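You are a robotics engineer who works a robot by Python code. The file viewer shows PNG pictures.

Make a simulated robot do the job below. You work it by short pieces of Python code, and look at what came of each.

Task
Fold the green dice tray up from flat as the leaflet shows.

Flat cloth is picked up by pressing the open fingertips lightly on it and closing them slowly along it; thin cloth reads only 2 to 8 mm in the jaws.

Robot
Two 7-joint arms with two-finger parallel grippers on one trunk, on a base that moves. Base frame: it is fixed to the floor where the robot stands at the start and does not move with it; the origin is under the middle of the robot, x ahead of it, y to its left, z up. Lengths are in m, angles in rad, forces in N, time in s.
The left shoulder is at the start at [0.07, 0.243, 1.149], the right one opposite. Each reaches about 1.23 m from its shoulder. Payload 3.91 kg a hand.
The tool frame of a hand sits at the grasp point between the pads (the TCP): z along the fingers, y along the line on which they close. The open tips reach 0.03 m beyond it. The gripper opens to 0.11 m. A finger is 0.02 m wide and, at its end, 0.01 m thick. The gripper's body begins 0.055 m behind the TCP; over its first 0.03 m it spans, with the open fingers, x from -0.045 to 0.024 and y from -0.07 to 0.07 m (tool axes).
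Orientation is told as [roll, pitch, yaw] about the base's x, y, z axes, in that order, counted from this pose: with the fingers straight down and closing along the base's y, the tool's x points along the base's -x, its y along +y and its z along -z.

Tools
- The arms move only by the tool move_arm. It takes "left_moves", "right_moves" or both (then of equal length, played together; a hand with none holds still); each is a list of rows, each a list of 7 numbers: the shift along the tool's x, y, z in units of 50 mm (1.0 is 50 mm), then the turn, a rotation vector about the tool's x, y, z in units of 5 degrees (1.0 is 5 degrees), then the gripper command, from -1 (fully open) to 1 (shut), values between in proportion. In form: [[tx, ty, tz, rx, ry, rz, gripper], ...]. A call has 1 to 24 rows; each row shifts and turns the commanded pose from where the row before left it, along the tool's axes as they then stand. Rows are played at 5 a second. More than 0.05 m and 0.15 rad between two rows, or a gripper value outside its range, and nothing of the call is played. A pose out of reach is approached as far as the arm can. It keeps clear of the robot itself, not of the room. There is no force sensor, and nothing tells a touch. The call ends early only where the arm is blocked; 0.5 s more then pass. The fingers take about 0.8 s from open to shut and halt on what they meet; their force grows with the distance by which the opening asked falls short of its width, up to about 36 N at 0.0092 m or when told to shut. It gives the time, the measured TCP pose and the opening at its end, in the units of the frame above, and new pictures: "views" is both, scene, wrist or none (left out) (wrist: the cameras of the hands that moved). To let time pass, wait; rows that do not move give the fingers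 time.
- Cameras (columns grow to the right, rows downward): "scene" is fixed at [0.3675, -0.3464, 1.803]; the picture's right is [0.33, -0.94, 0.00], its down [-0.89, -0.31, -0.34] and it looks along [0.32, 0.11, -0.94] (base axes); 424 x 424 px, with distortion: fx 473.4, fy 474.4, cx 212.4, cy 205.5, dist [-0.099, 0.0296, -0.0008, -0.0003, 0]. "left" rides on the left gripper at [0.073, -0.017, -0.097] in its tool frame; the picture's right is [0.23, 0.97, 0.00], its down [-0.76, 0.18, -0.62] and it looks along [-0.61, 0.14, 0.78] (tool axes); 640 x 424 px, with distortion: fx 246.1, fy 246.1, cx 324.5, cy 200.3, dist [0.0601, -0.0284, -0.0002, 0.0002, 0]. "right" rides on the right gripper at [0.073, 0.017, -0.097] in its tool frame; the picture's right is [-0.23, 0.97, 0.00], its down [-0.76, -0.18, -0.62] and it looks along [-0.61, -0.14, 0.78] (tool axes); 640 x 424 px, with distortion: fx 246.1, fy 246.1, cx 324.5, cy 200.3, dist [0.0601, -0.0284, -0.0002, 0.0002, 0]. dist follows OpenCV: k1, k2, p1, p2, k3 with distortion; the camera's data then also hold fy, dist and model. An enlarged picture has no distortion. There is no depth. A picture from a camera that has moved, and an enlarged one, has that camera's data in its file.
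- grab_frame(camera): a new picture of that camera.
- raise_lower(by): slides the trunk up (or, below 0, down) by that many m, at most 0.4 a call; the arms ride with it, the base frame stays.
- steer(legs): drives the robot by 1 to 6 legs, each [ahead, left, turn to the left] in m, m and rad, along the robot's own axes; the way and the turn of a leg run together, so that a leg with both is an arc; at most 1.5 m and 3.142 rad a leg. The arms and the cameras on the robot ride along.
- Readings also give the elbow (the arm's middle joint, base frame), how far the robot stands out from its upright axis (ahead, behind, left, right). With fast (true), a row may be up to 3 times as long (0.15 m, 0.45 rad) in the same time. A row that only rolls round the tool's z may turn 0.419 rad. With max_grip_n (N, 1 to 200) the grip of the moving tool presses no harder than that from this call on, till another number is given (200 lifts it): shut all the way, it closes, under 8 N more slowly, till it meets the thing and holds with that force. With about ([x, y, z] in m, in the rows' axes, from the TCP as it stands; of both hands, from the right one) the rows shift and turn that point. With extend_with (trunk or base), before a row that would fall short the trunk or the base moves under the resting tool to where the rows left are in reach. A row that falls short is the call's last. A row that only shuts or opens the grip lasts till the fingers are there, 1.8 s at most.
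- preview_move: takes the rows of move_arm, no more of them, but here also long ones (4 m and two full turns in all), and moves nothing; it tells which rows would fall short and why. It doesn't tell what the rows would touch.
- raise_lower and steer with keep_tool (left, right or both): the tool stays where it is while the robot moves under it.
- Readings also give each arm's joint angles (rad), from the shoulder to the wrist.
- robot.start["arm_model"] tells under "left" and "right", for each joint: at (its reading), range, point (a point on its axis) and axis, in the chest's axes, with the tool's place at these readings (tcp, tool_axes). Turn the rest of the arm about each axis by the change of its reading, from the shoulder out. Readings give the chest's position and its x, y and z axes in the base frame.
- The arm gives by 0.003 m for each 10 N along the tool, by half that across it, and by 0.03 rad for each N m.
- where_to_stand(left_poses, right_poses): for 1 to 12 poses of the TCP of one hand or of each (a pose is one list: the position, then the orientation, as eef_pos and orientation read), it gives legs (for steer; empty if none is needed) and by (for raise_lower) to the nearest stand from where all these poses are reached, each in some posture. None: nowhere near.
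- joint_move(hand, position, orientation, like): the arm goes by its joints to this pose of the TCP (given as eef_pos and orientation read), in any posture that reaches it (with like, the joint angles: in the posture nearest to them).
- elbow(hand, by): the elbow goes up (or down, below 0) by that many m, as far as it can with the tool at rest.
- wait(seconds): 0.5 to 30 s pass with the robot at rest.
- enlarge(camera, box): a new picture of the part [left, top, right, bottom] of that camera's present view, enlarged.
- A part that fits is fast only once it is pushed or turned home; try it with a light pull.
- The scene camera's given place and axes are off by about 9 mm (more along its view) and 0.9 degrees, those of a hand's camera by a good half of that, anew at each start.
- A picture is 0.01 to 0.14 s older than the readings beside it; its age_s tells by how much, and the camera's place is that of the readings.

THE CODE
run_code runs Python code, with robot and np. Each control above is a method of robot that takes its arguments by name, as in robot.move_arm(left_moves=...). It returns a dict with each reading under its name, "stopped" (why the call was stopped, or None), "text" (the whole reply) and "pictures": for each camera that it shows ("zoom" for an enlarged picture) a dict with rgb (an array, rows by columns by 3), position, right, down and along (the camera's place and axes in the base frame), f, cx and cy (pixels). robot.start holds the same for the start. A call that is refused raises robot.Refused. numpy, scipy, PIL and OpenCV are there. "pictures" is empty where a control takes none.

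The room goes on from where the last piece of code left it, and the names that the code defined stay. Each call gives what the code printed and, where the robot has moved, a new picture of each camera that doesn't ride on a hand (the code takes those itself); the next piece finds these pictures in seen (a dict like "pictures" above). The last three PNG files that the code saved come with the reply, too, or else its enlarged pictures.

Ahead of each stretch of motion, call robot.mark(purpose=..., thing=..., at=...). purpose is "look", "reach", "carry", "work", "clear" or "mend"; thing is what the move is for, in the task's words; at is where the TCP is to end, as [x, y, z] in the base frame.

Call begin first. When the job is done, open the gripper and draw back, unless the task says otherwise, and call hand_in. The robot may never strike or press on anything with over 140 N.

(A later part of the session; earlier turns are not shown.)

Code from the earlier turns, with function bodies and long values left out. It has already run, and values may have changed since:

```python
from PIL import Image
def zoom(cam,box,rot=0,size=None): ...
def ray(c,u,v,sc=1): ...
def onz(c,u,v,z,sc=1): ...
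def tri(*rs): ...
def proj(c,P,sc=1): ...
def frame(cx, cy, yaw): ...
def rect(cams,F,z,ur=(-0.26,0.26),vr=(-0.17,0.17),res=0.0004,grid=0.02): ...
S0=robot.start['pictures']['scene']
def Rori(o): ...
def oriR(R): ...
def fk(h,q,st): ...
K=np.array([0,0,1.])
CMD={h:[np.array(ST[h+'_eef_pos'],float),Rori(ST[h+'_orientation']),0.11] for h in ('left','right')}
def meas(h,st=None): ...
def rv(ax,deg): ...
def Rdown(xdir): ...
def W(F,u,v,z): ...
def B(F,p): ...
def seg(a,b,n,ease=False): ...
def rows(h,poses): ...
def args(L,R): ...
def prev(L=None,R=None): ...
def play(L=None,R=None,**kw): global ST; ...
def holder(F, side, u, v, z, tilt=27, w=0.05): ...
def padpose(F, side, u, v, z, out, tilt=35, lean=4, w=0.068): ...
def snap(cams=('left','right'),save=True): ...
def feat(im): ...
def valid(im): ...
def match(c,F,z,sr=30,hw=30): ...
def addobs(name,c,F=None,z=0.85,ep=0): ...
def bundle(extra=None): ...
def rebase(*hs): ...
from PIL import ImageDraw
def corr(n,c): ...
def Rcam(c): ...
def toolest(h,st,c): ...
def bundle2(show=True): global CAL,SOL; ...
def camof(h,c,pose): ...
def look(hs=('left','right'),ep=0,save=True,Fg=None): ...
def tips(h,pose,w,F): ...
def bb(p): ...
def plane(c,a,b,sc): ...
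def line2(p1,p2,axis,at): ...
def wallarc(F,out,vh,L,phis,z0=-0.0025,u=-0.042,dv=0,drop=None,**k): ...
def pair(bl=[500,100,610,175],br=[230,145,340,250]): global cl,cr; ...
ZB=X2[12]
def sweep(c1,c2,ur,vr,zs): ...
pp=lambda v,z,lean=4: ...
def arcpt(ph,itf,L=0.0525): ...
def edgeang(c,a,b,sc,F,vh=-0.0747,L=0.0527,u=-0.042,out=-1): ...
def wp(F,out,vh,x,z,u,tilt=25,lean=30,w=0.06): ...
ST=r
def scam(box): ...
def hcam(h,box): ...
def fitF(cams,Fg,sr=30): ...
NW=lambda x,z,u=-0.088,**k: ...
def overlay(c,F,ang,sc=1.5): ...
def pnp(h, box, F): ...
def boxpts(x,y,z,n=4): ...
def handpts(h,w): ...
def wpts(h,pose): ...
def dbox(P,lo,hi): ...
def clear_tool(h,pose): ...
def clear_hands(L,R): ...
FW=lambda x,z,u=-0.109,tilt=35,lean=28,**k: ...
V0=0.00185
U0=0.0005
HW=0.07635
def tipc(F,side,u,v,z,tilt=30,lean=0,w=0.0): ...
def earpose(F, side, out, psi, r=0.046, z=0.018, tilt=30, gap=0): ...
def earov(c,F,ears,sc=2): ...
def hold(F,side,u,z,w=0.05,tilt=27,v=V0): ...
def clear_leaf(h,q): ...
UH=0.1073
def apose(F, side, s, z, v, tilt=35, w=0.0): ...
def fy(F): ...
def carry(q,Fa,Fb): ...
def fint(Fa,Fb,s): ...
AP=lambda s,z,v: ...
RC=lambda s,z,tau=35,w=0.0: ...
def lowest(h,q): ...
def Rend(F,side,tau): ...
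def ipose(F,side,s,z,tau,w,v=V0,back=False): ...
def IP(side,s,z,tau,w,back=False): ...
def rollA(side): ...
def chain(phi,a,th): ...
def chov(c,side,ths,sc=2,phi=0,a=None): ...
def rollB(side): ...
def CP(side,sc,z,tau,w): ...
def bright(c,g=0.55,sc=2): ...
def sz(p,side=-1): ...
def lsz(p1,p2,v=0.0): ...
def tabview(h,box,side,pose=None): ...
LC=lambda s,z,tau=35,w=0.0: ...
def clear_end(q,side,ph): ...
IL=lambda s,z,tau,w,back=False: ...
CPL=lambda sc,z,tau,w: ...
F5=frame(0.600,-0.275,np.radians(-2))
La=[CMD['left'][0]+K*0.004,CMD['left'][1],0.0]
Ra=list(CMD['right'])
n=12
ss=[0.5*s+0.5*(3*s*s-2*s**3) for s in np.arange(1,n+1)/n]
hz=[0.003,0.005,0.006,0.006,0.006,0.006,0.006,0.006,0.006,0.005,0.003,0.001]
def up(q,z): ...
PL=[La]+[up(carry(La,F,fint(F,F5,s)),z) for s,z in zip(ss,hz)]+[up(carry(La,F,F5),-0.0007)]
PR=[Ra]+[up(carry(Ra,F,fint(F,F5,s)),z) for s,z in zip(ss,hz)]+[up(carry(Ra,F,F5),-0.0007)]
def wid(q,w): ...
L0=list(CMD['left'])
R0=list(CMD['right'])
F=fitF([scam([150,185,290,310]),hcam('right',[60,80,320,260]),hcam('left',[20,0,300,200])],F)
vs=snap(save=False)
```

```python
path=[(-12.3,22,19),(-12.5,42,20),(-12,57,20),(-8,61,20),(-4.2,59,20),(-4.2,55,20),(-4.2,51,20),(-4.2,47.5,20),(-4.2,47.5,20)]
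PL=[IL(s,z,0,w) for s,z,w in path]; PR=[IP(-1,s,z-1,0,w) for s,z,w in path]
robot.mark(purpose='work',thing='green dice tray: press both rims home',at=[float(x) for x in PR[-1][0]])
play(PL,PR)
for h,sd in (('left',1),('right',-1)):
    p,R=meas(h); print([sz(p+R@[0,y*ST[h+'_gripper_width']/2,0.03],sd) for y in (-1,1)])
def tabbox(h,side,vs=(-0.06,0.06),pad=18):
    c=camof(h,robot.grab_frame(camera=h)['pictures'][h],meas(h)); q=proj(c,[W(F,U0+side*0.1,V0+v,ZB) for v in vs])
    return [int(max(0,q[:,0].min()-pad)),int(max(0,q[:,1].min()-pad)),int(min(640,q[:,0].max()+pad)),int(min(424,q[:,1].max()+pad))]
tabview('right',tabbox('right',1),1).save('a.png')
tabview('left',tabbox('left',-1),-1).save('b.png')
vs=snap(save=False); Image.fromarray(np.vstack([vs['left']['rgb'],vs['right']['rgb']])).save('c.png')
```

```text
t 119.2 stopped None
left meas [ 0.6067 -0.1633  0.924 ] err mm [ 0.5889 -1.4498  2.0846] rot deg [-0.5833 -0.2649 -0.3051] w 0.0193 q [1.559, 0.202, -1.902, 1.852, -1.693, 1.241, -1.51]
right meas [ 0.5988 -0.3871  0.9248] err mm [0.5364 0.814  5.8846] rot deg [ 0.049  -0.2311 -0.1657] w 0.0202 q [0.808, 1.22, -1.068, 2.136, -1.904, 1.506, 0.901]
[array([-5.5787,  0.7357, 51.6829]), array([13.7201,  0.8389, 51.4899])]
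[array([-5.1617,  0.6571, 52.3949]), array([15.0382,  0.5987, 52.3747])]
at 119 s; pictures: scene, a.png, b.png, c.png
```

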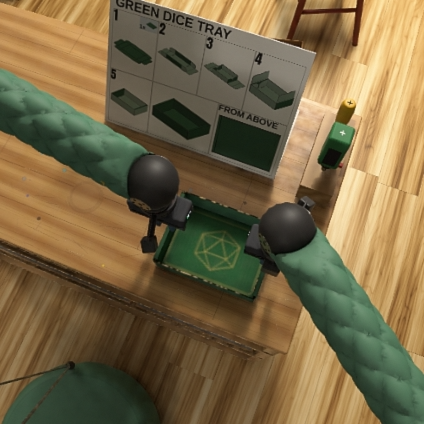

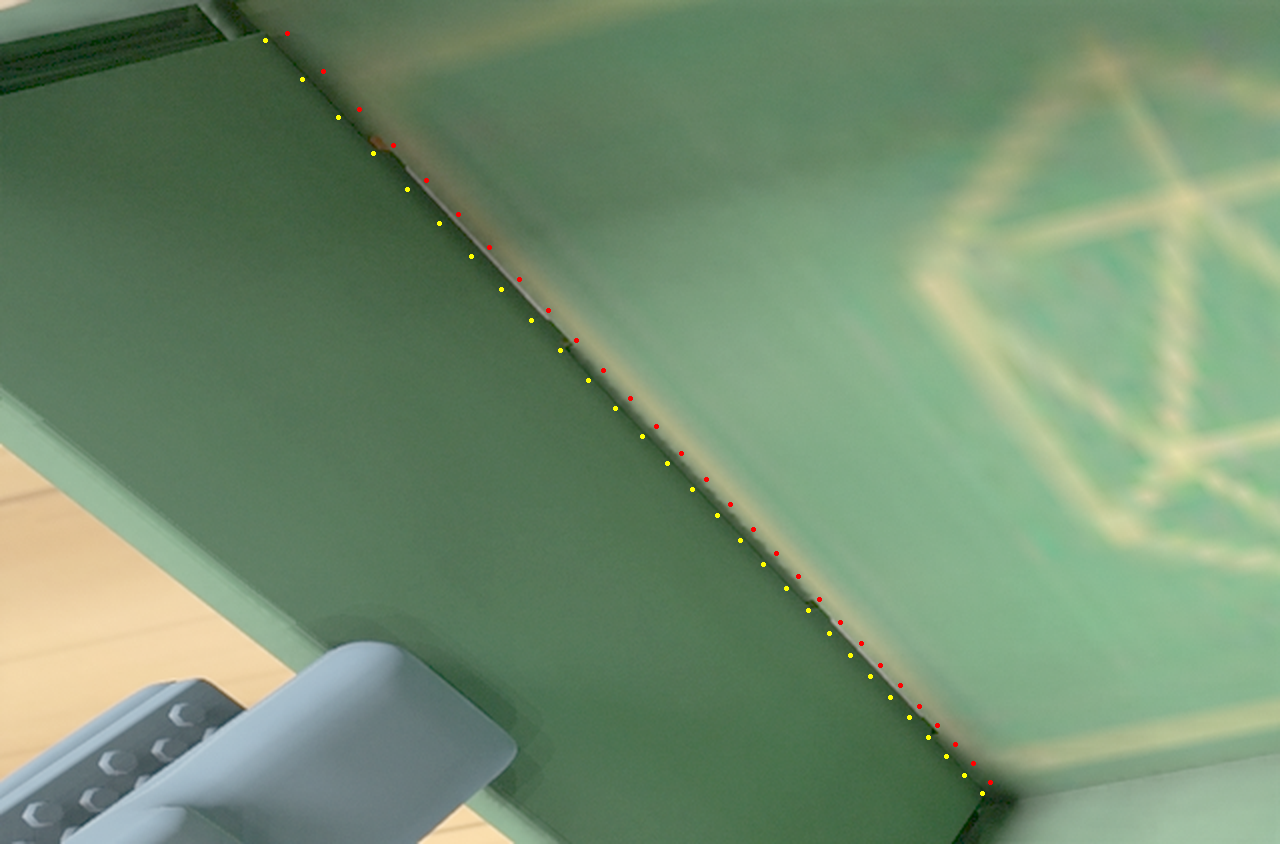

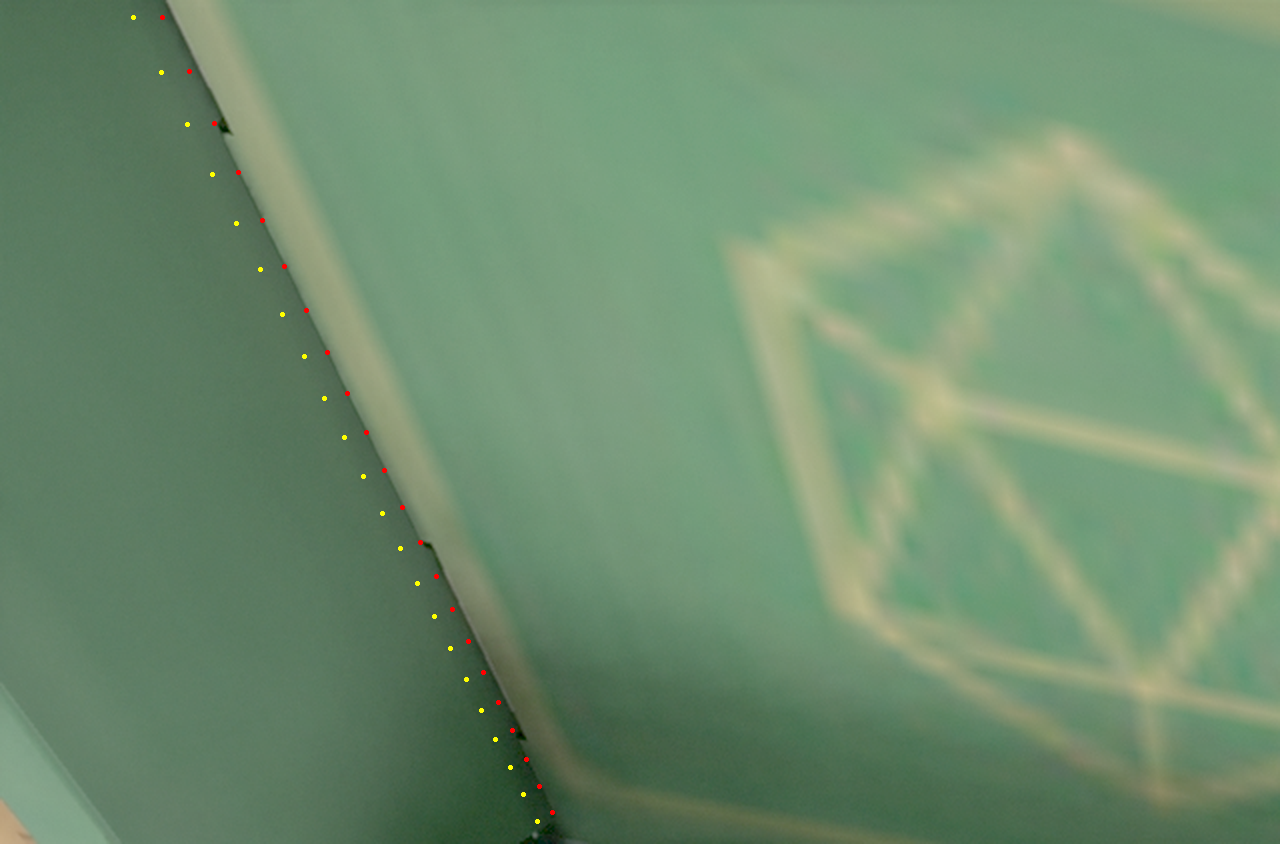

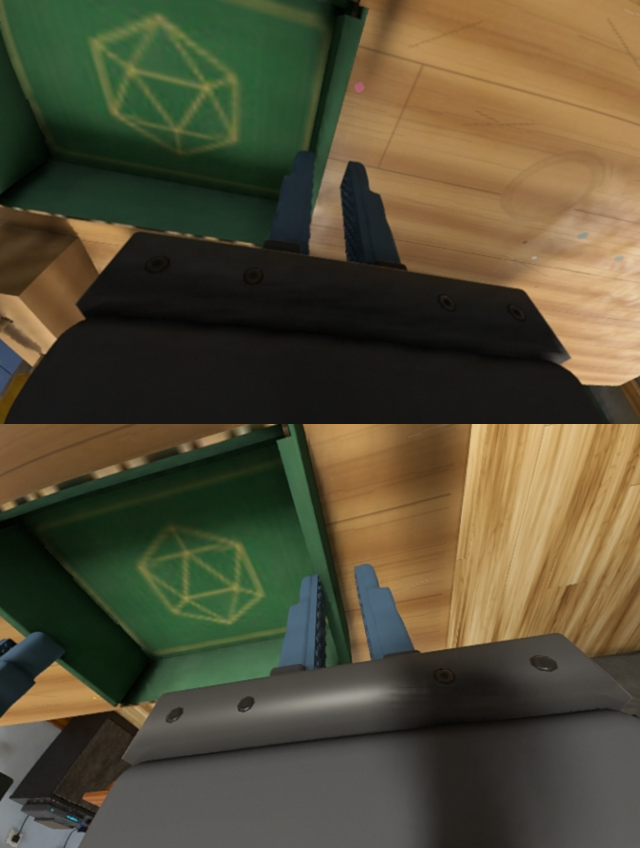

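```python
PL=[IL(-4.2,45.5,0,20),IL(-4.2,44.3,0,20),IL(-4.2,44.3,0,20)]
robot.mark(purpose='work',thing='green dice tray: press the left rim home',at=[float(x) for x in PL[-1][0]])
play(PL,None)
bxr=tabbox('right',1)
tabview('right',bxr,1).save('a.png')
PL=[IL(-4.2,51,0,20),IL(-4.2,60,0,20),IL(-2,72,0,30)]; PR=[IP(-1,-4.2,51,0,20),IP(-1,-4.2,59,0,20),IP(-1,-2,71,0,30)]
robot.mark(purpose='clear',thing='green dice tray',at=[float(x) for x in PR[-1][0]])
play(PL,PR,max_grip_n=200)
tabview('right',tabbox('right',1),1).save('b.png')
tabview('left',tabbox('left',-1),-1).save('c.png')
```

```text
t 119.8 stopped None
left meas [ 0.6053 -0.1626  0.9239] err mm [-0.8111 -0.7498  5.1846] rot deg [-0.7443  0.0274 -0.2464] w 0.019 q [1.555, 0.202, -1.902, 1.847, -1.689, 1.239, -1.515]
right meas [ 0.5988 -0.3875  0.9247] err mm [0.5364 0.414  5.7846] rot deg [ 0.1062 -0.2332 -0.1655] w 0.0202 q [0.808, 1.22, -1.068, 2.135, -1.901, 1.506, 0.899]
t 121.3 stopped None
left meas [ 0.6079 -0.1554  0.9443] err mm [ 1.5392 -0.7455 -2.1154] rot deg [ 0.2223 -0.1807 -0.4752] w 0.03 q [1.583, 0.218, -1.888, 1.874, -1.669, 1.265, -1.511]
right meas [ 0.5974 -0.3943  0.9455] err mm [-0.6139  0.8097  2.0846] rot deg [-0.121  -0.1675 -0.3378] w 0.0301 q [0.826, 1.241, -1.049, 2.154, -1.874, 1.532, 0.897]
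at 121 s; pictures: scene, a.png, b.png, c.png
```

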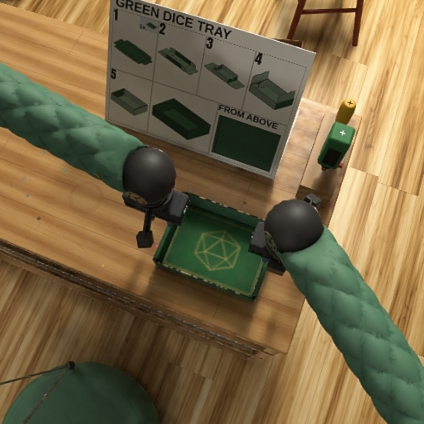

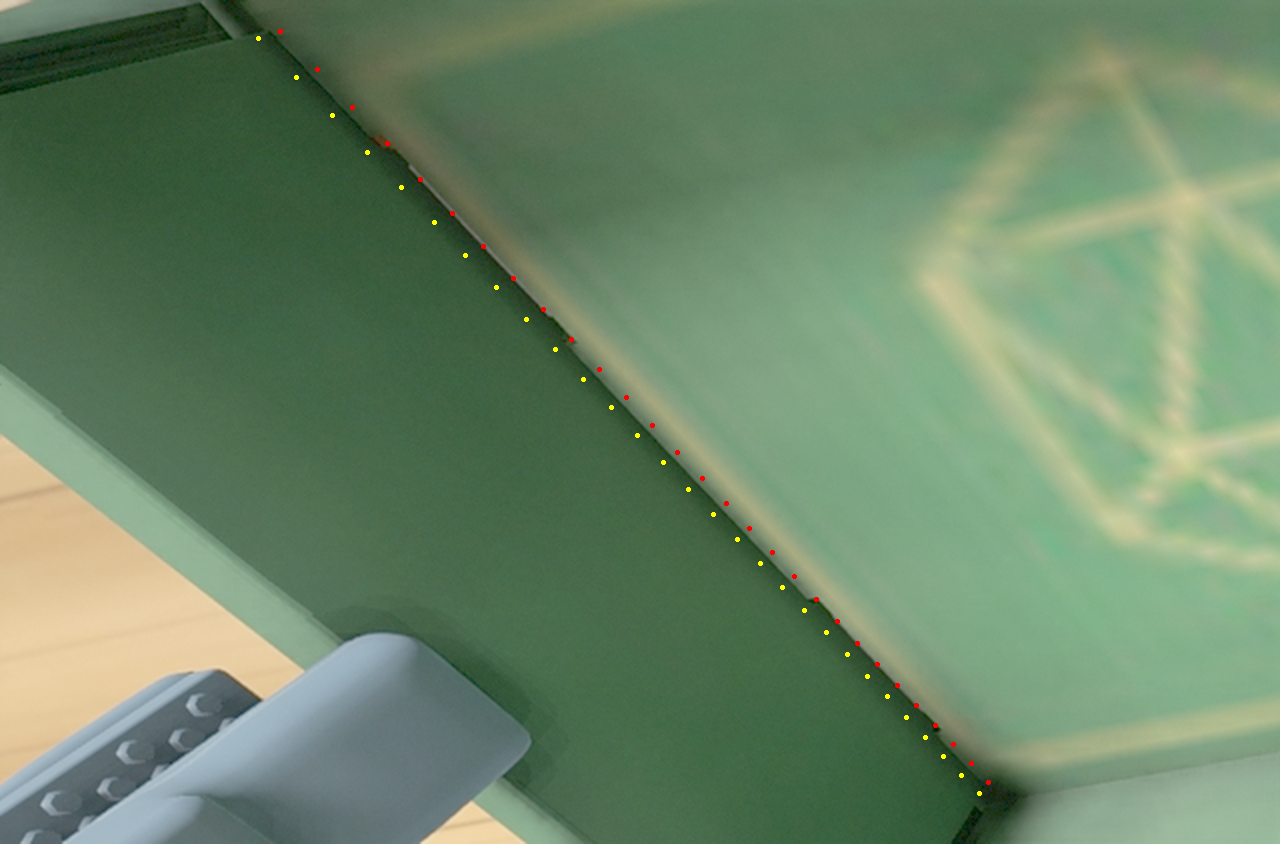

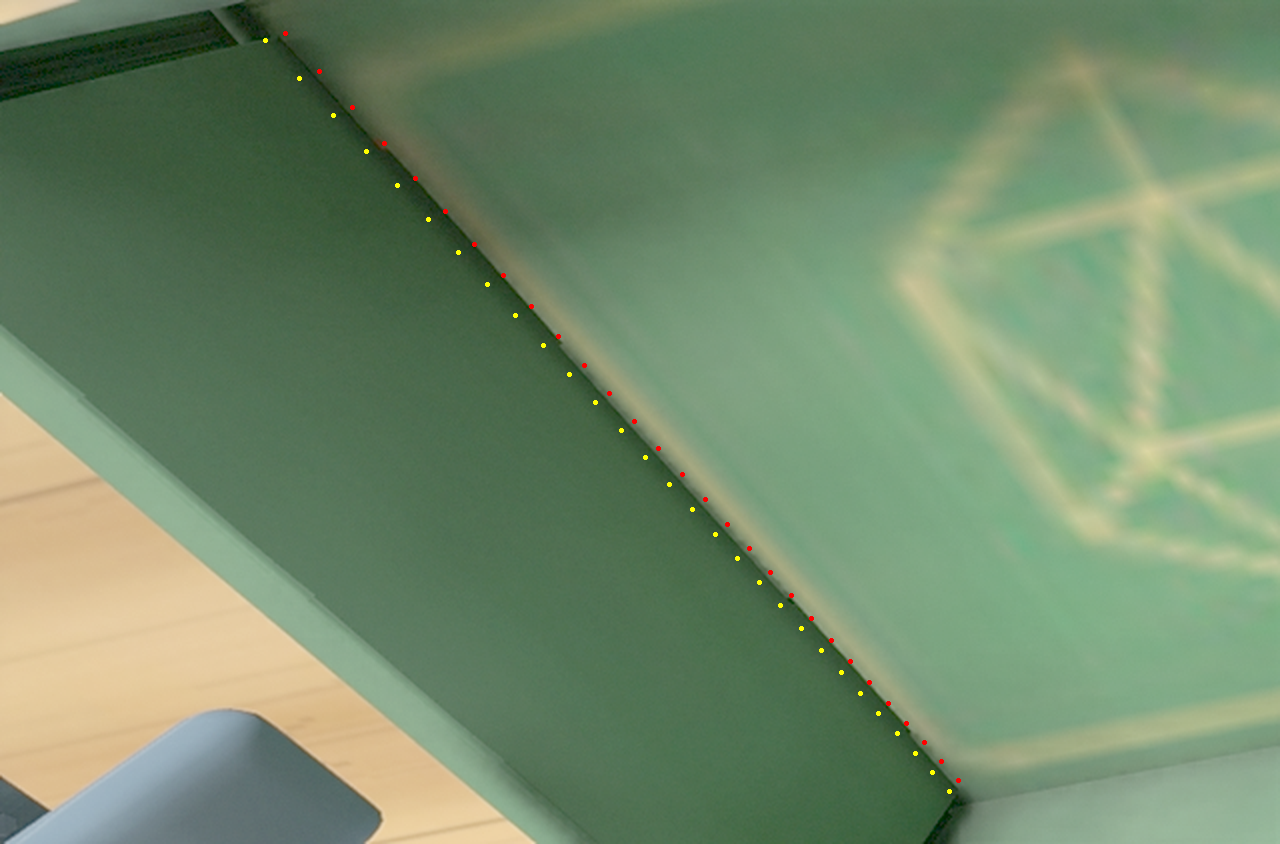

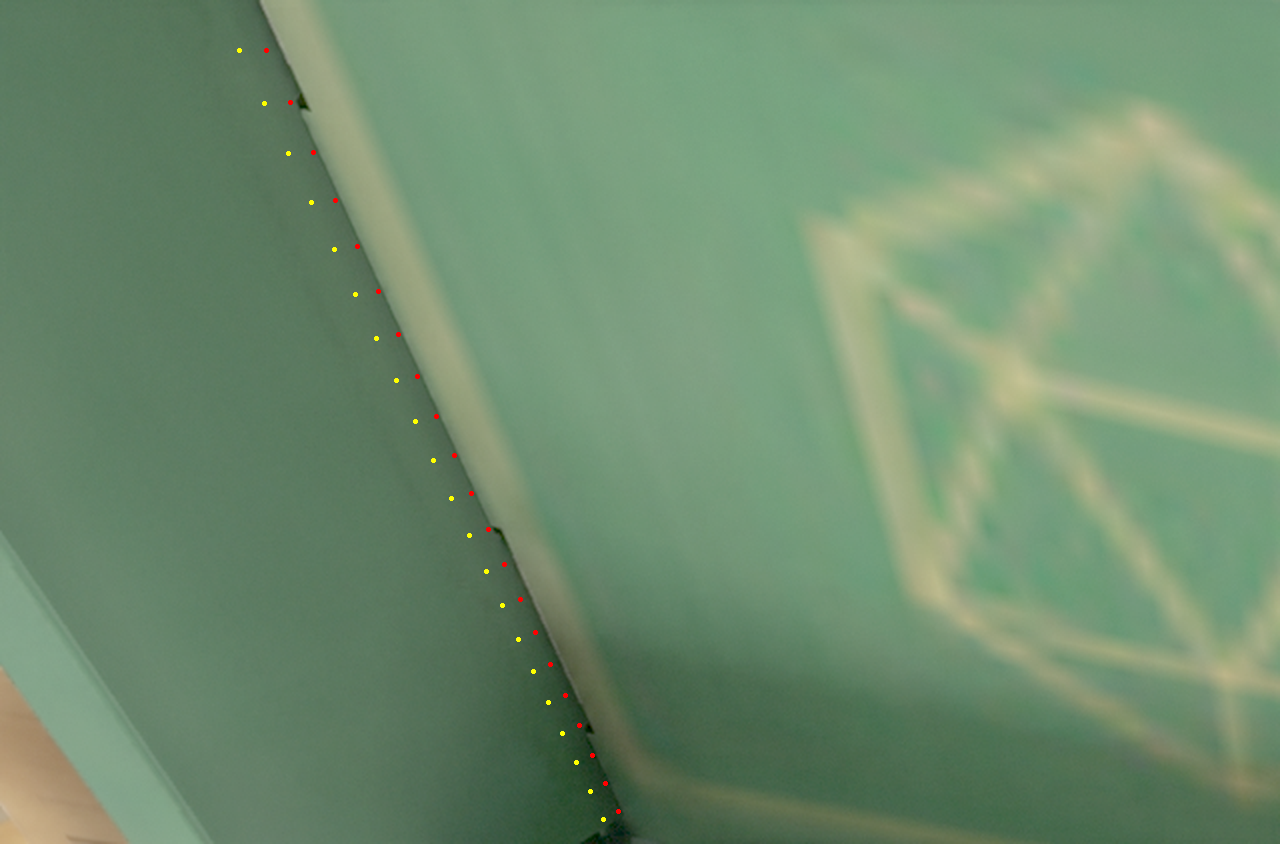

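```python
Le=[CMD['left'][0]+[-0.03,0.10,0.11],CMD['left'][1],0.11]; Re=[CMD['right'][0]+[-0.03,-0.10,0.11],CMD['right'][1],0.11]
PL=seg(CMD['left'],Le,8,True); PR=seg(CMD['right'],Re,8,True)
print([min(clear_tool('right',q).values()) for q in PR],[clear_leaf('left',q) for q in PL]); prev(PL,PR)
robot.mark(purpose='clear',thing='green dice tray',at=[float(x) for x in Re[0]])
play(PL,PR)
cs=scam([145,180,285,315]); F=fitF([cs],F)
im=bright(cs,0.7,2); d=ImageDraw.Draw(im)
pts=[W(F,u,V0+sv*HW,ZB+0.0512) for u in np.linspace(-0.104,0.104,15) for sv in (-1,1)]+[W(F,U0+sd*UH,V0+v,ZB+0.0537) for v in np.linspace(-0.076,0.076,11) for sd in (-1,1)]
for x,y in proj(cs,pts,2): d.ellipse([x-1.2,y-1.2,x+1.2,y+1.2],fill='red')
im.save('a.png')
vs=snap(save=False); Image.fromarray(np.vstack([vs['left']['rgb'],vs['right']['rgb']])).save('c.png')
Image.fromarray(np.hstack([S0['rgb'],robot.grab_frame(camera='scene')['pictures']['scene']['rgb']])).resize((1272,636)).save('b.png')
```

```text
[80, 83, 87, 92, 97, 104, 112, 119] [199, 209, 220, 233, 245, 256, 266, 273]
every row is in reach
t 124.0 stopped None
left meas [ 0.5761 -0.0546  1.0541] err mm [-0.2608  0.0545 -2.3154] rot deg [-0.2842  0.0678 -0.2463] w 0.1101 q [1.717, 0.436, -1.822, 2.112, -1.56, 1.335, -1.522]
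right meas [ 0.566  -0.4938  1.0565] err mm [-2.0139  1.3097  3.0846] rot deg [-0.121  -0.1675 -0.3378] w 0.1099 q [0.878, 1.473, -0.941, 2.183, -1.667, 1.553, 0.73]
n 9 fit [ 0.6003 -0.2748 -0.0369] -2.1115527240358167 rms mm 0.87540222943682
at 124 s; pictures: scene, a.png, c.png, b.png
```

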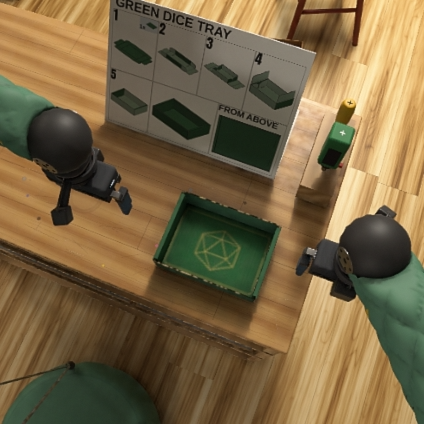

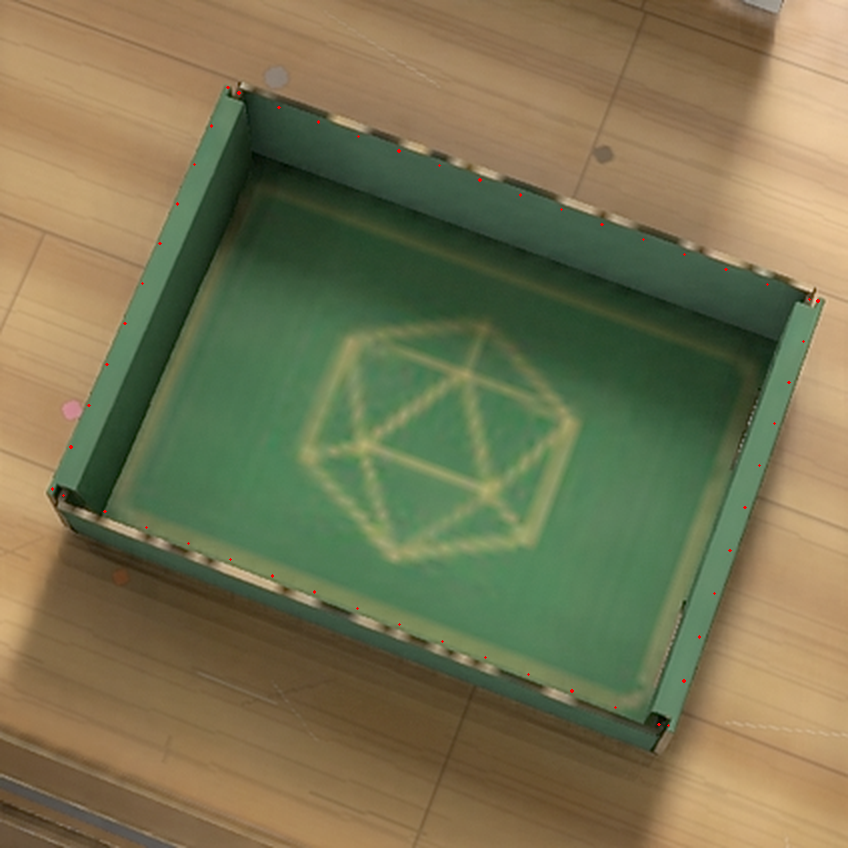

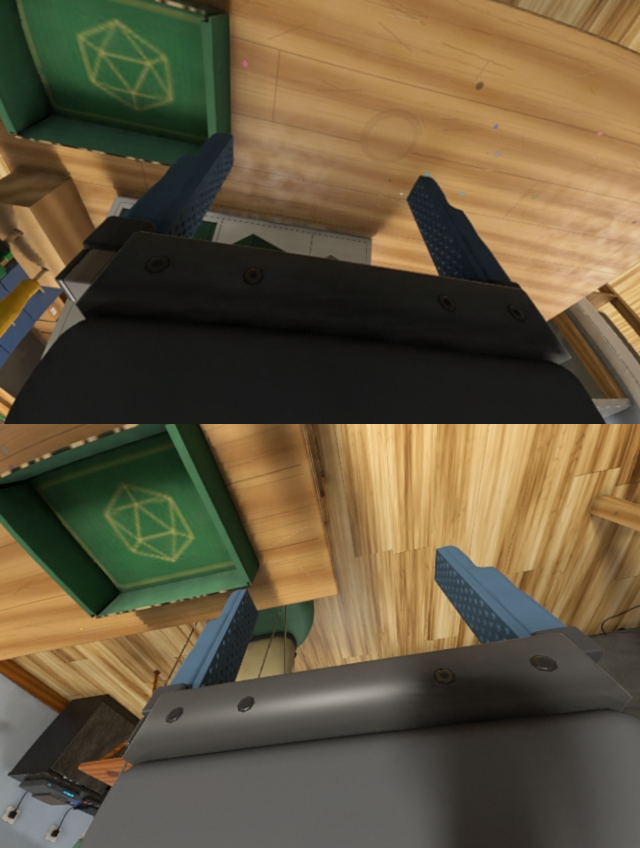

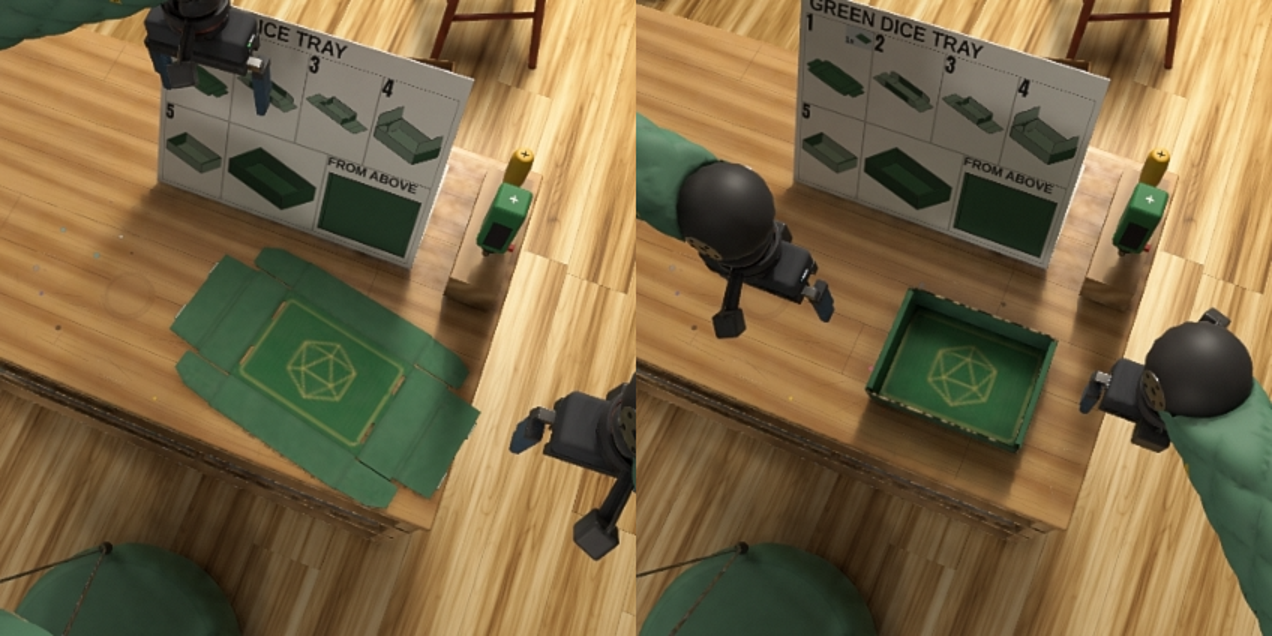

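```python
b0=[scam([235,225,295,305]),hcam('right',[0,30,130,200]),hcam('left',[0,0,110,150])]
ST=robot.wait(seconds=4)
b1=[scam([235,225,295,305]),hcam('right',[0,30,130,200]),hcam('left',[0,0,110,150])]
for nm,a,b in zip('abc',b0,b1):
    Image.fromarray(np.hstack([np.array(bright(a,0.55,1)),np.array(bright(b,0.55,1))])).save(nm+'.png')
```

```text
at 128 s; pictures: scene, a.png, b.png, c.png
```

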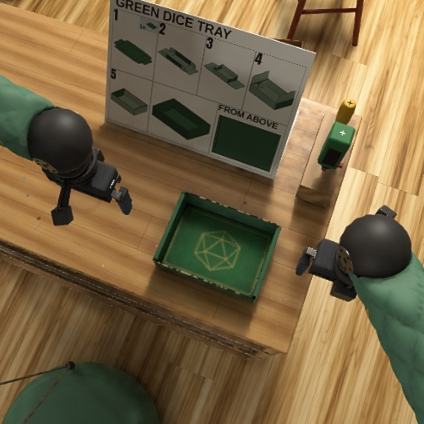

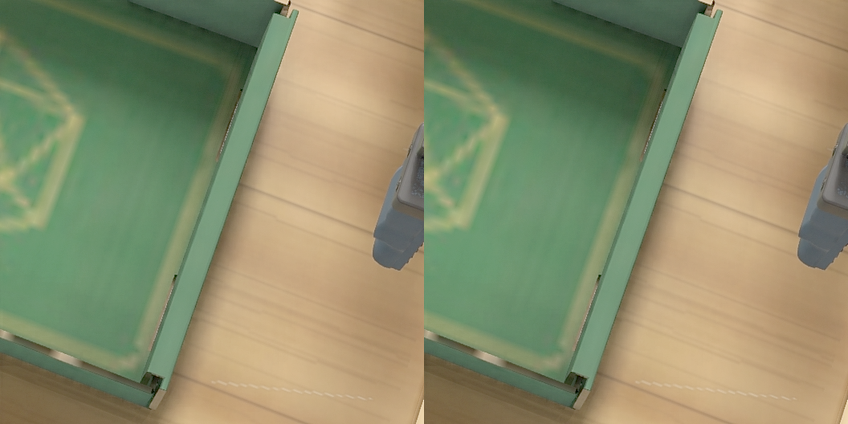

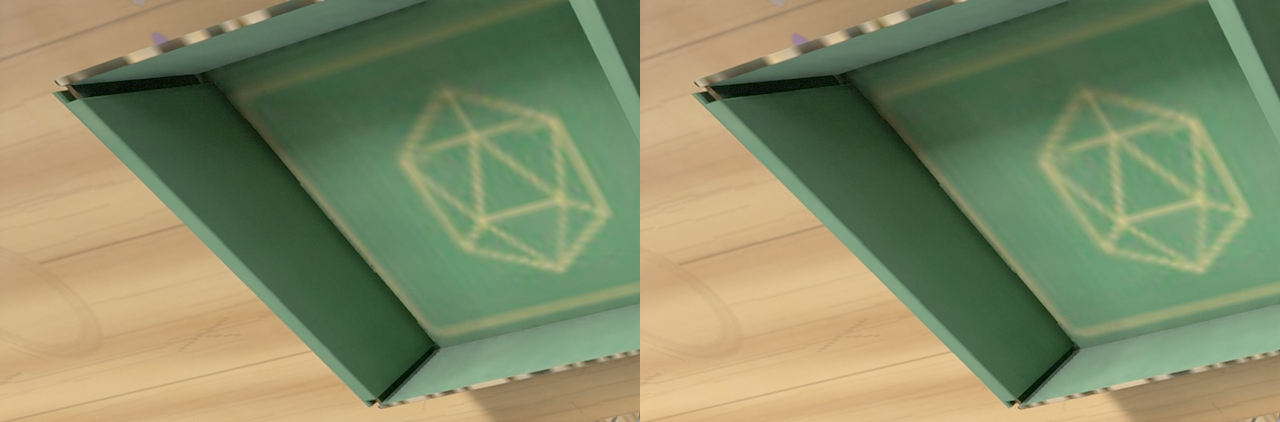

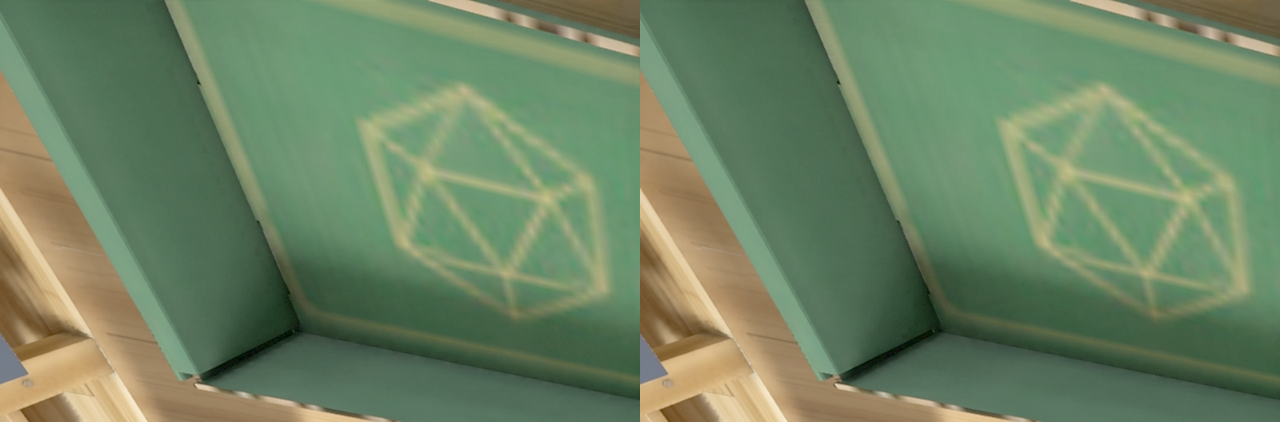

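Request:
hand_in()

```text
Handed in.
```

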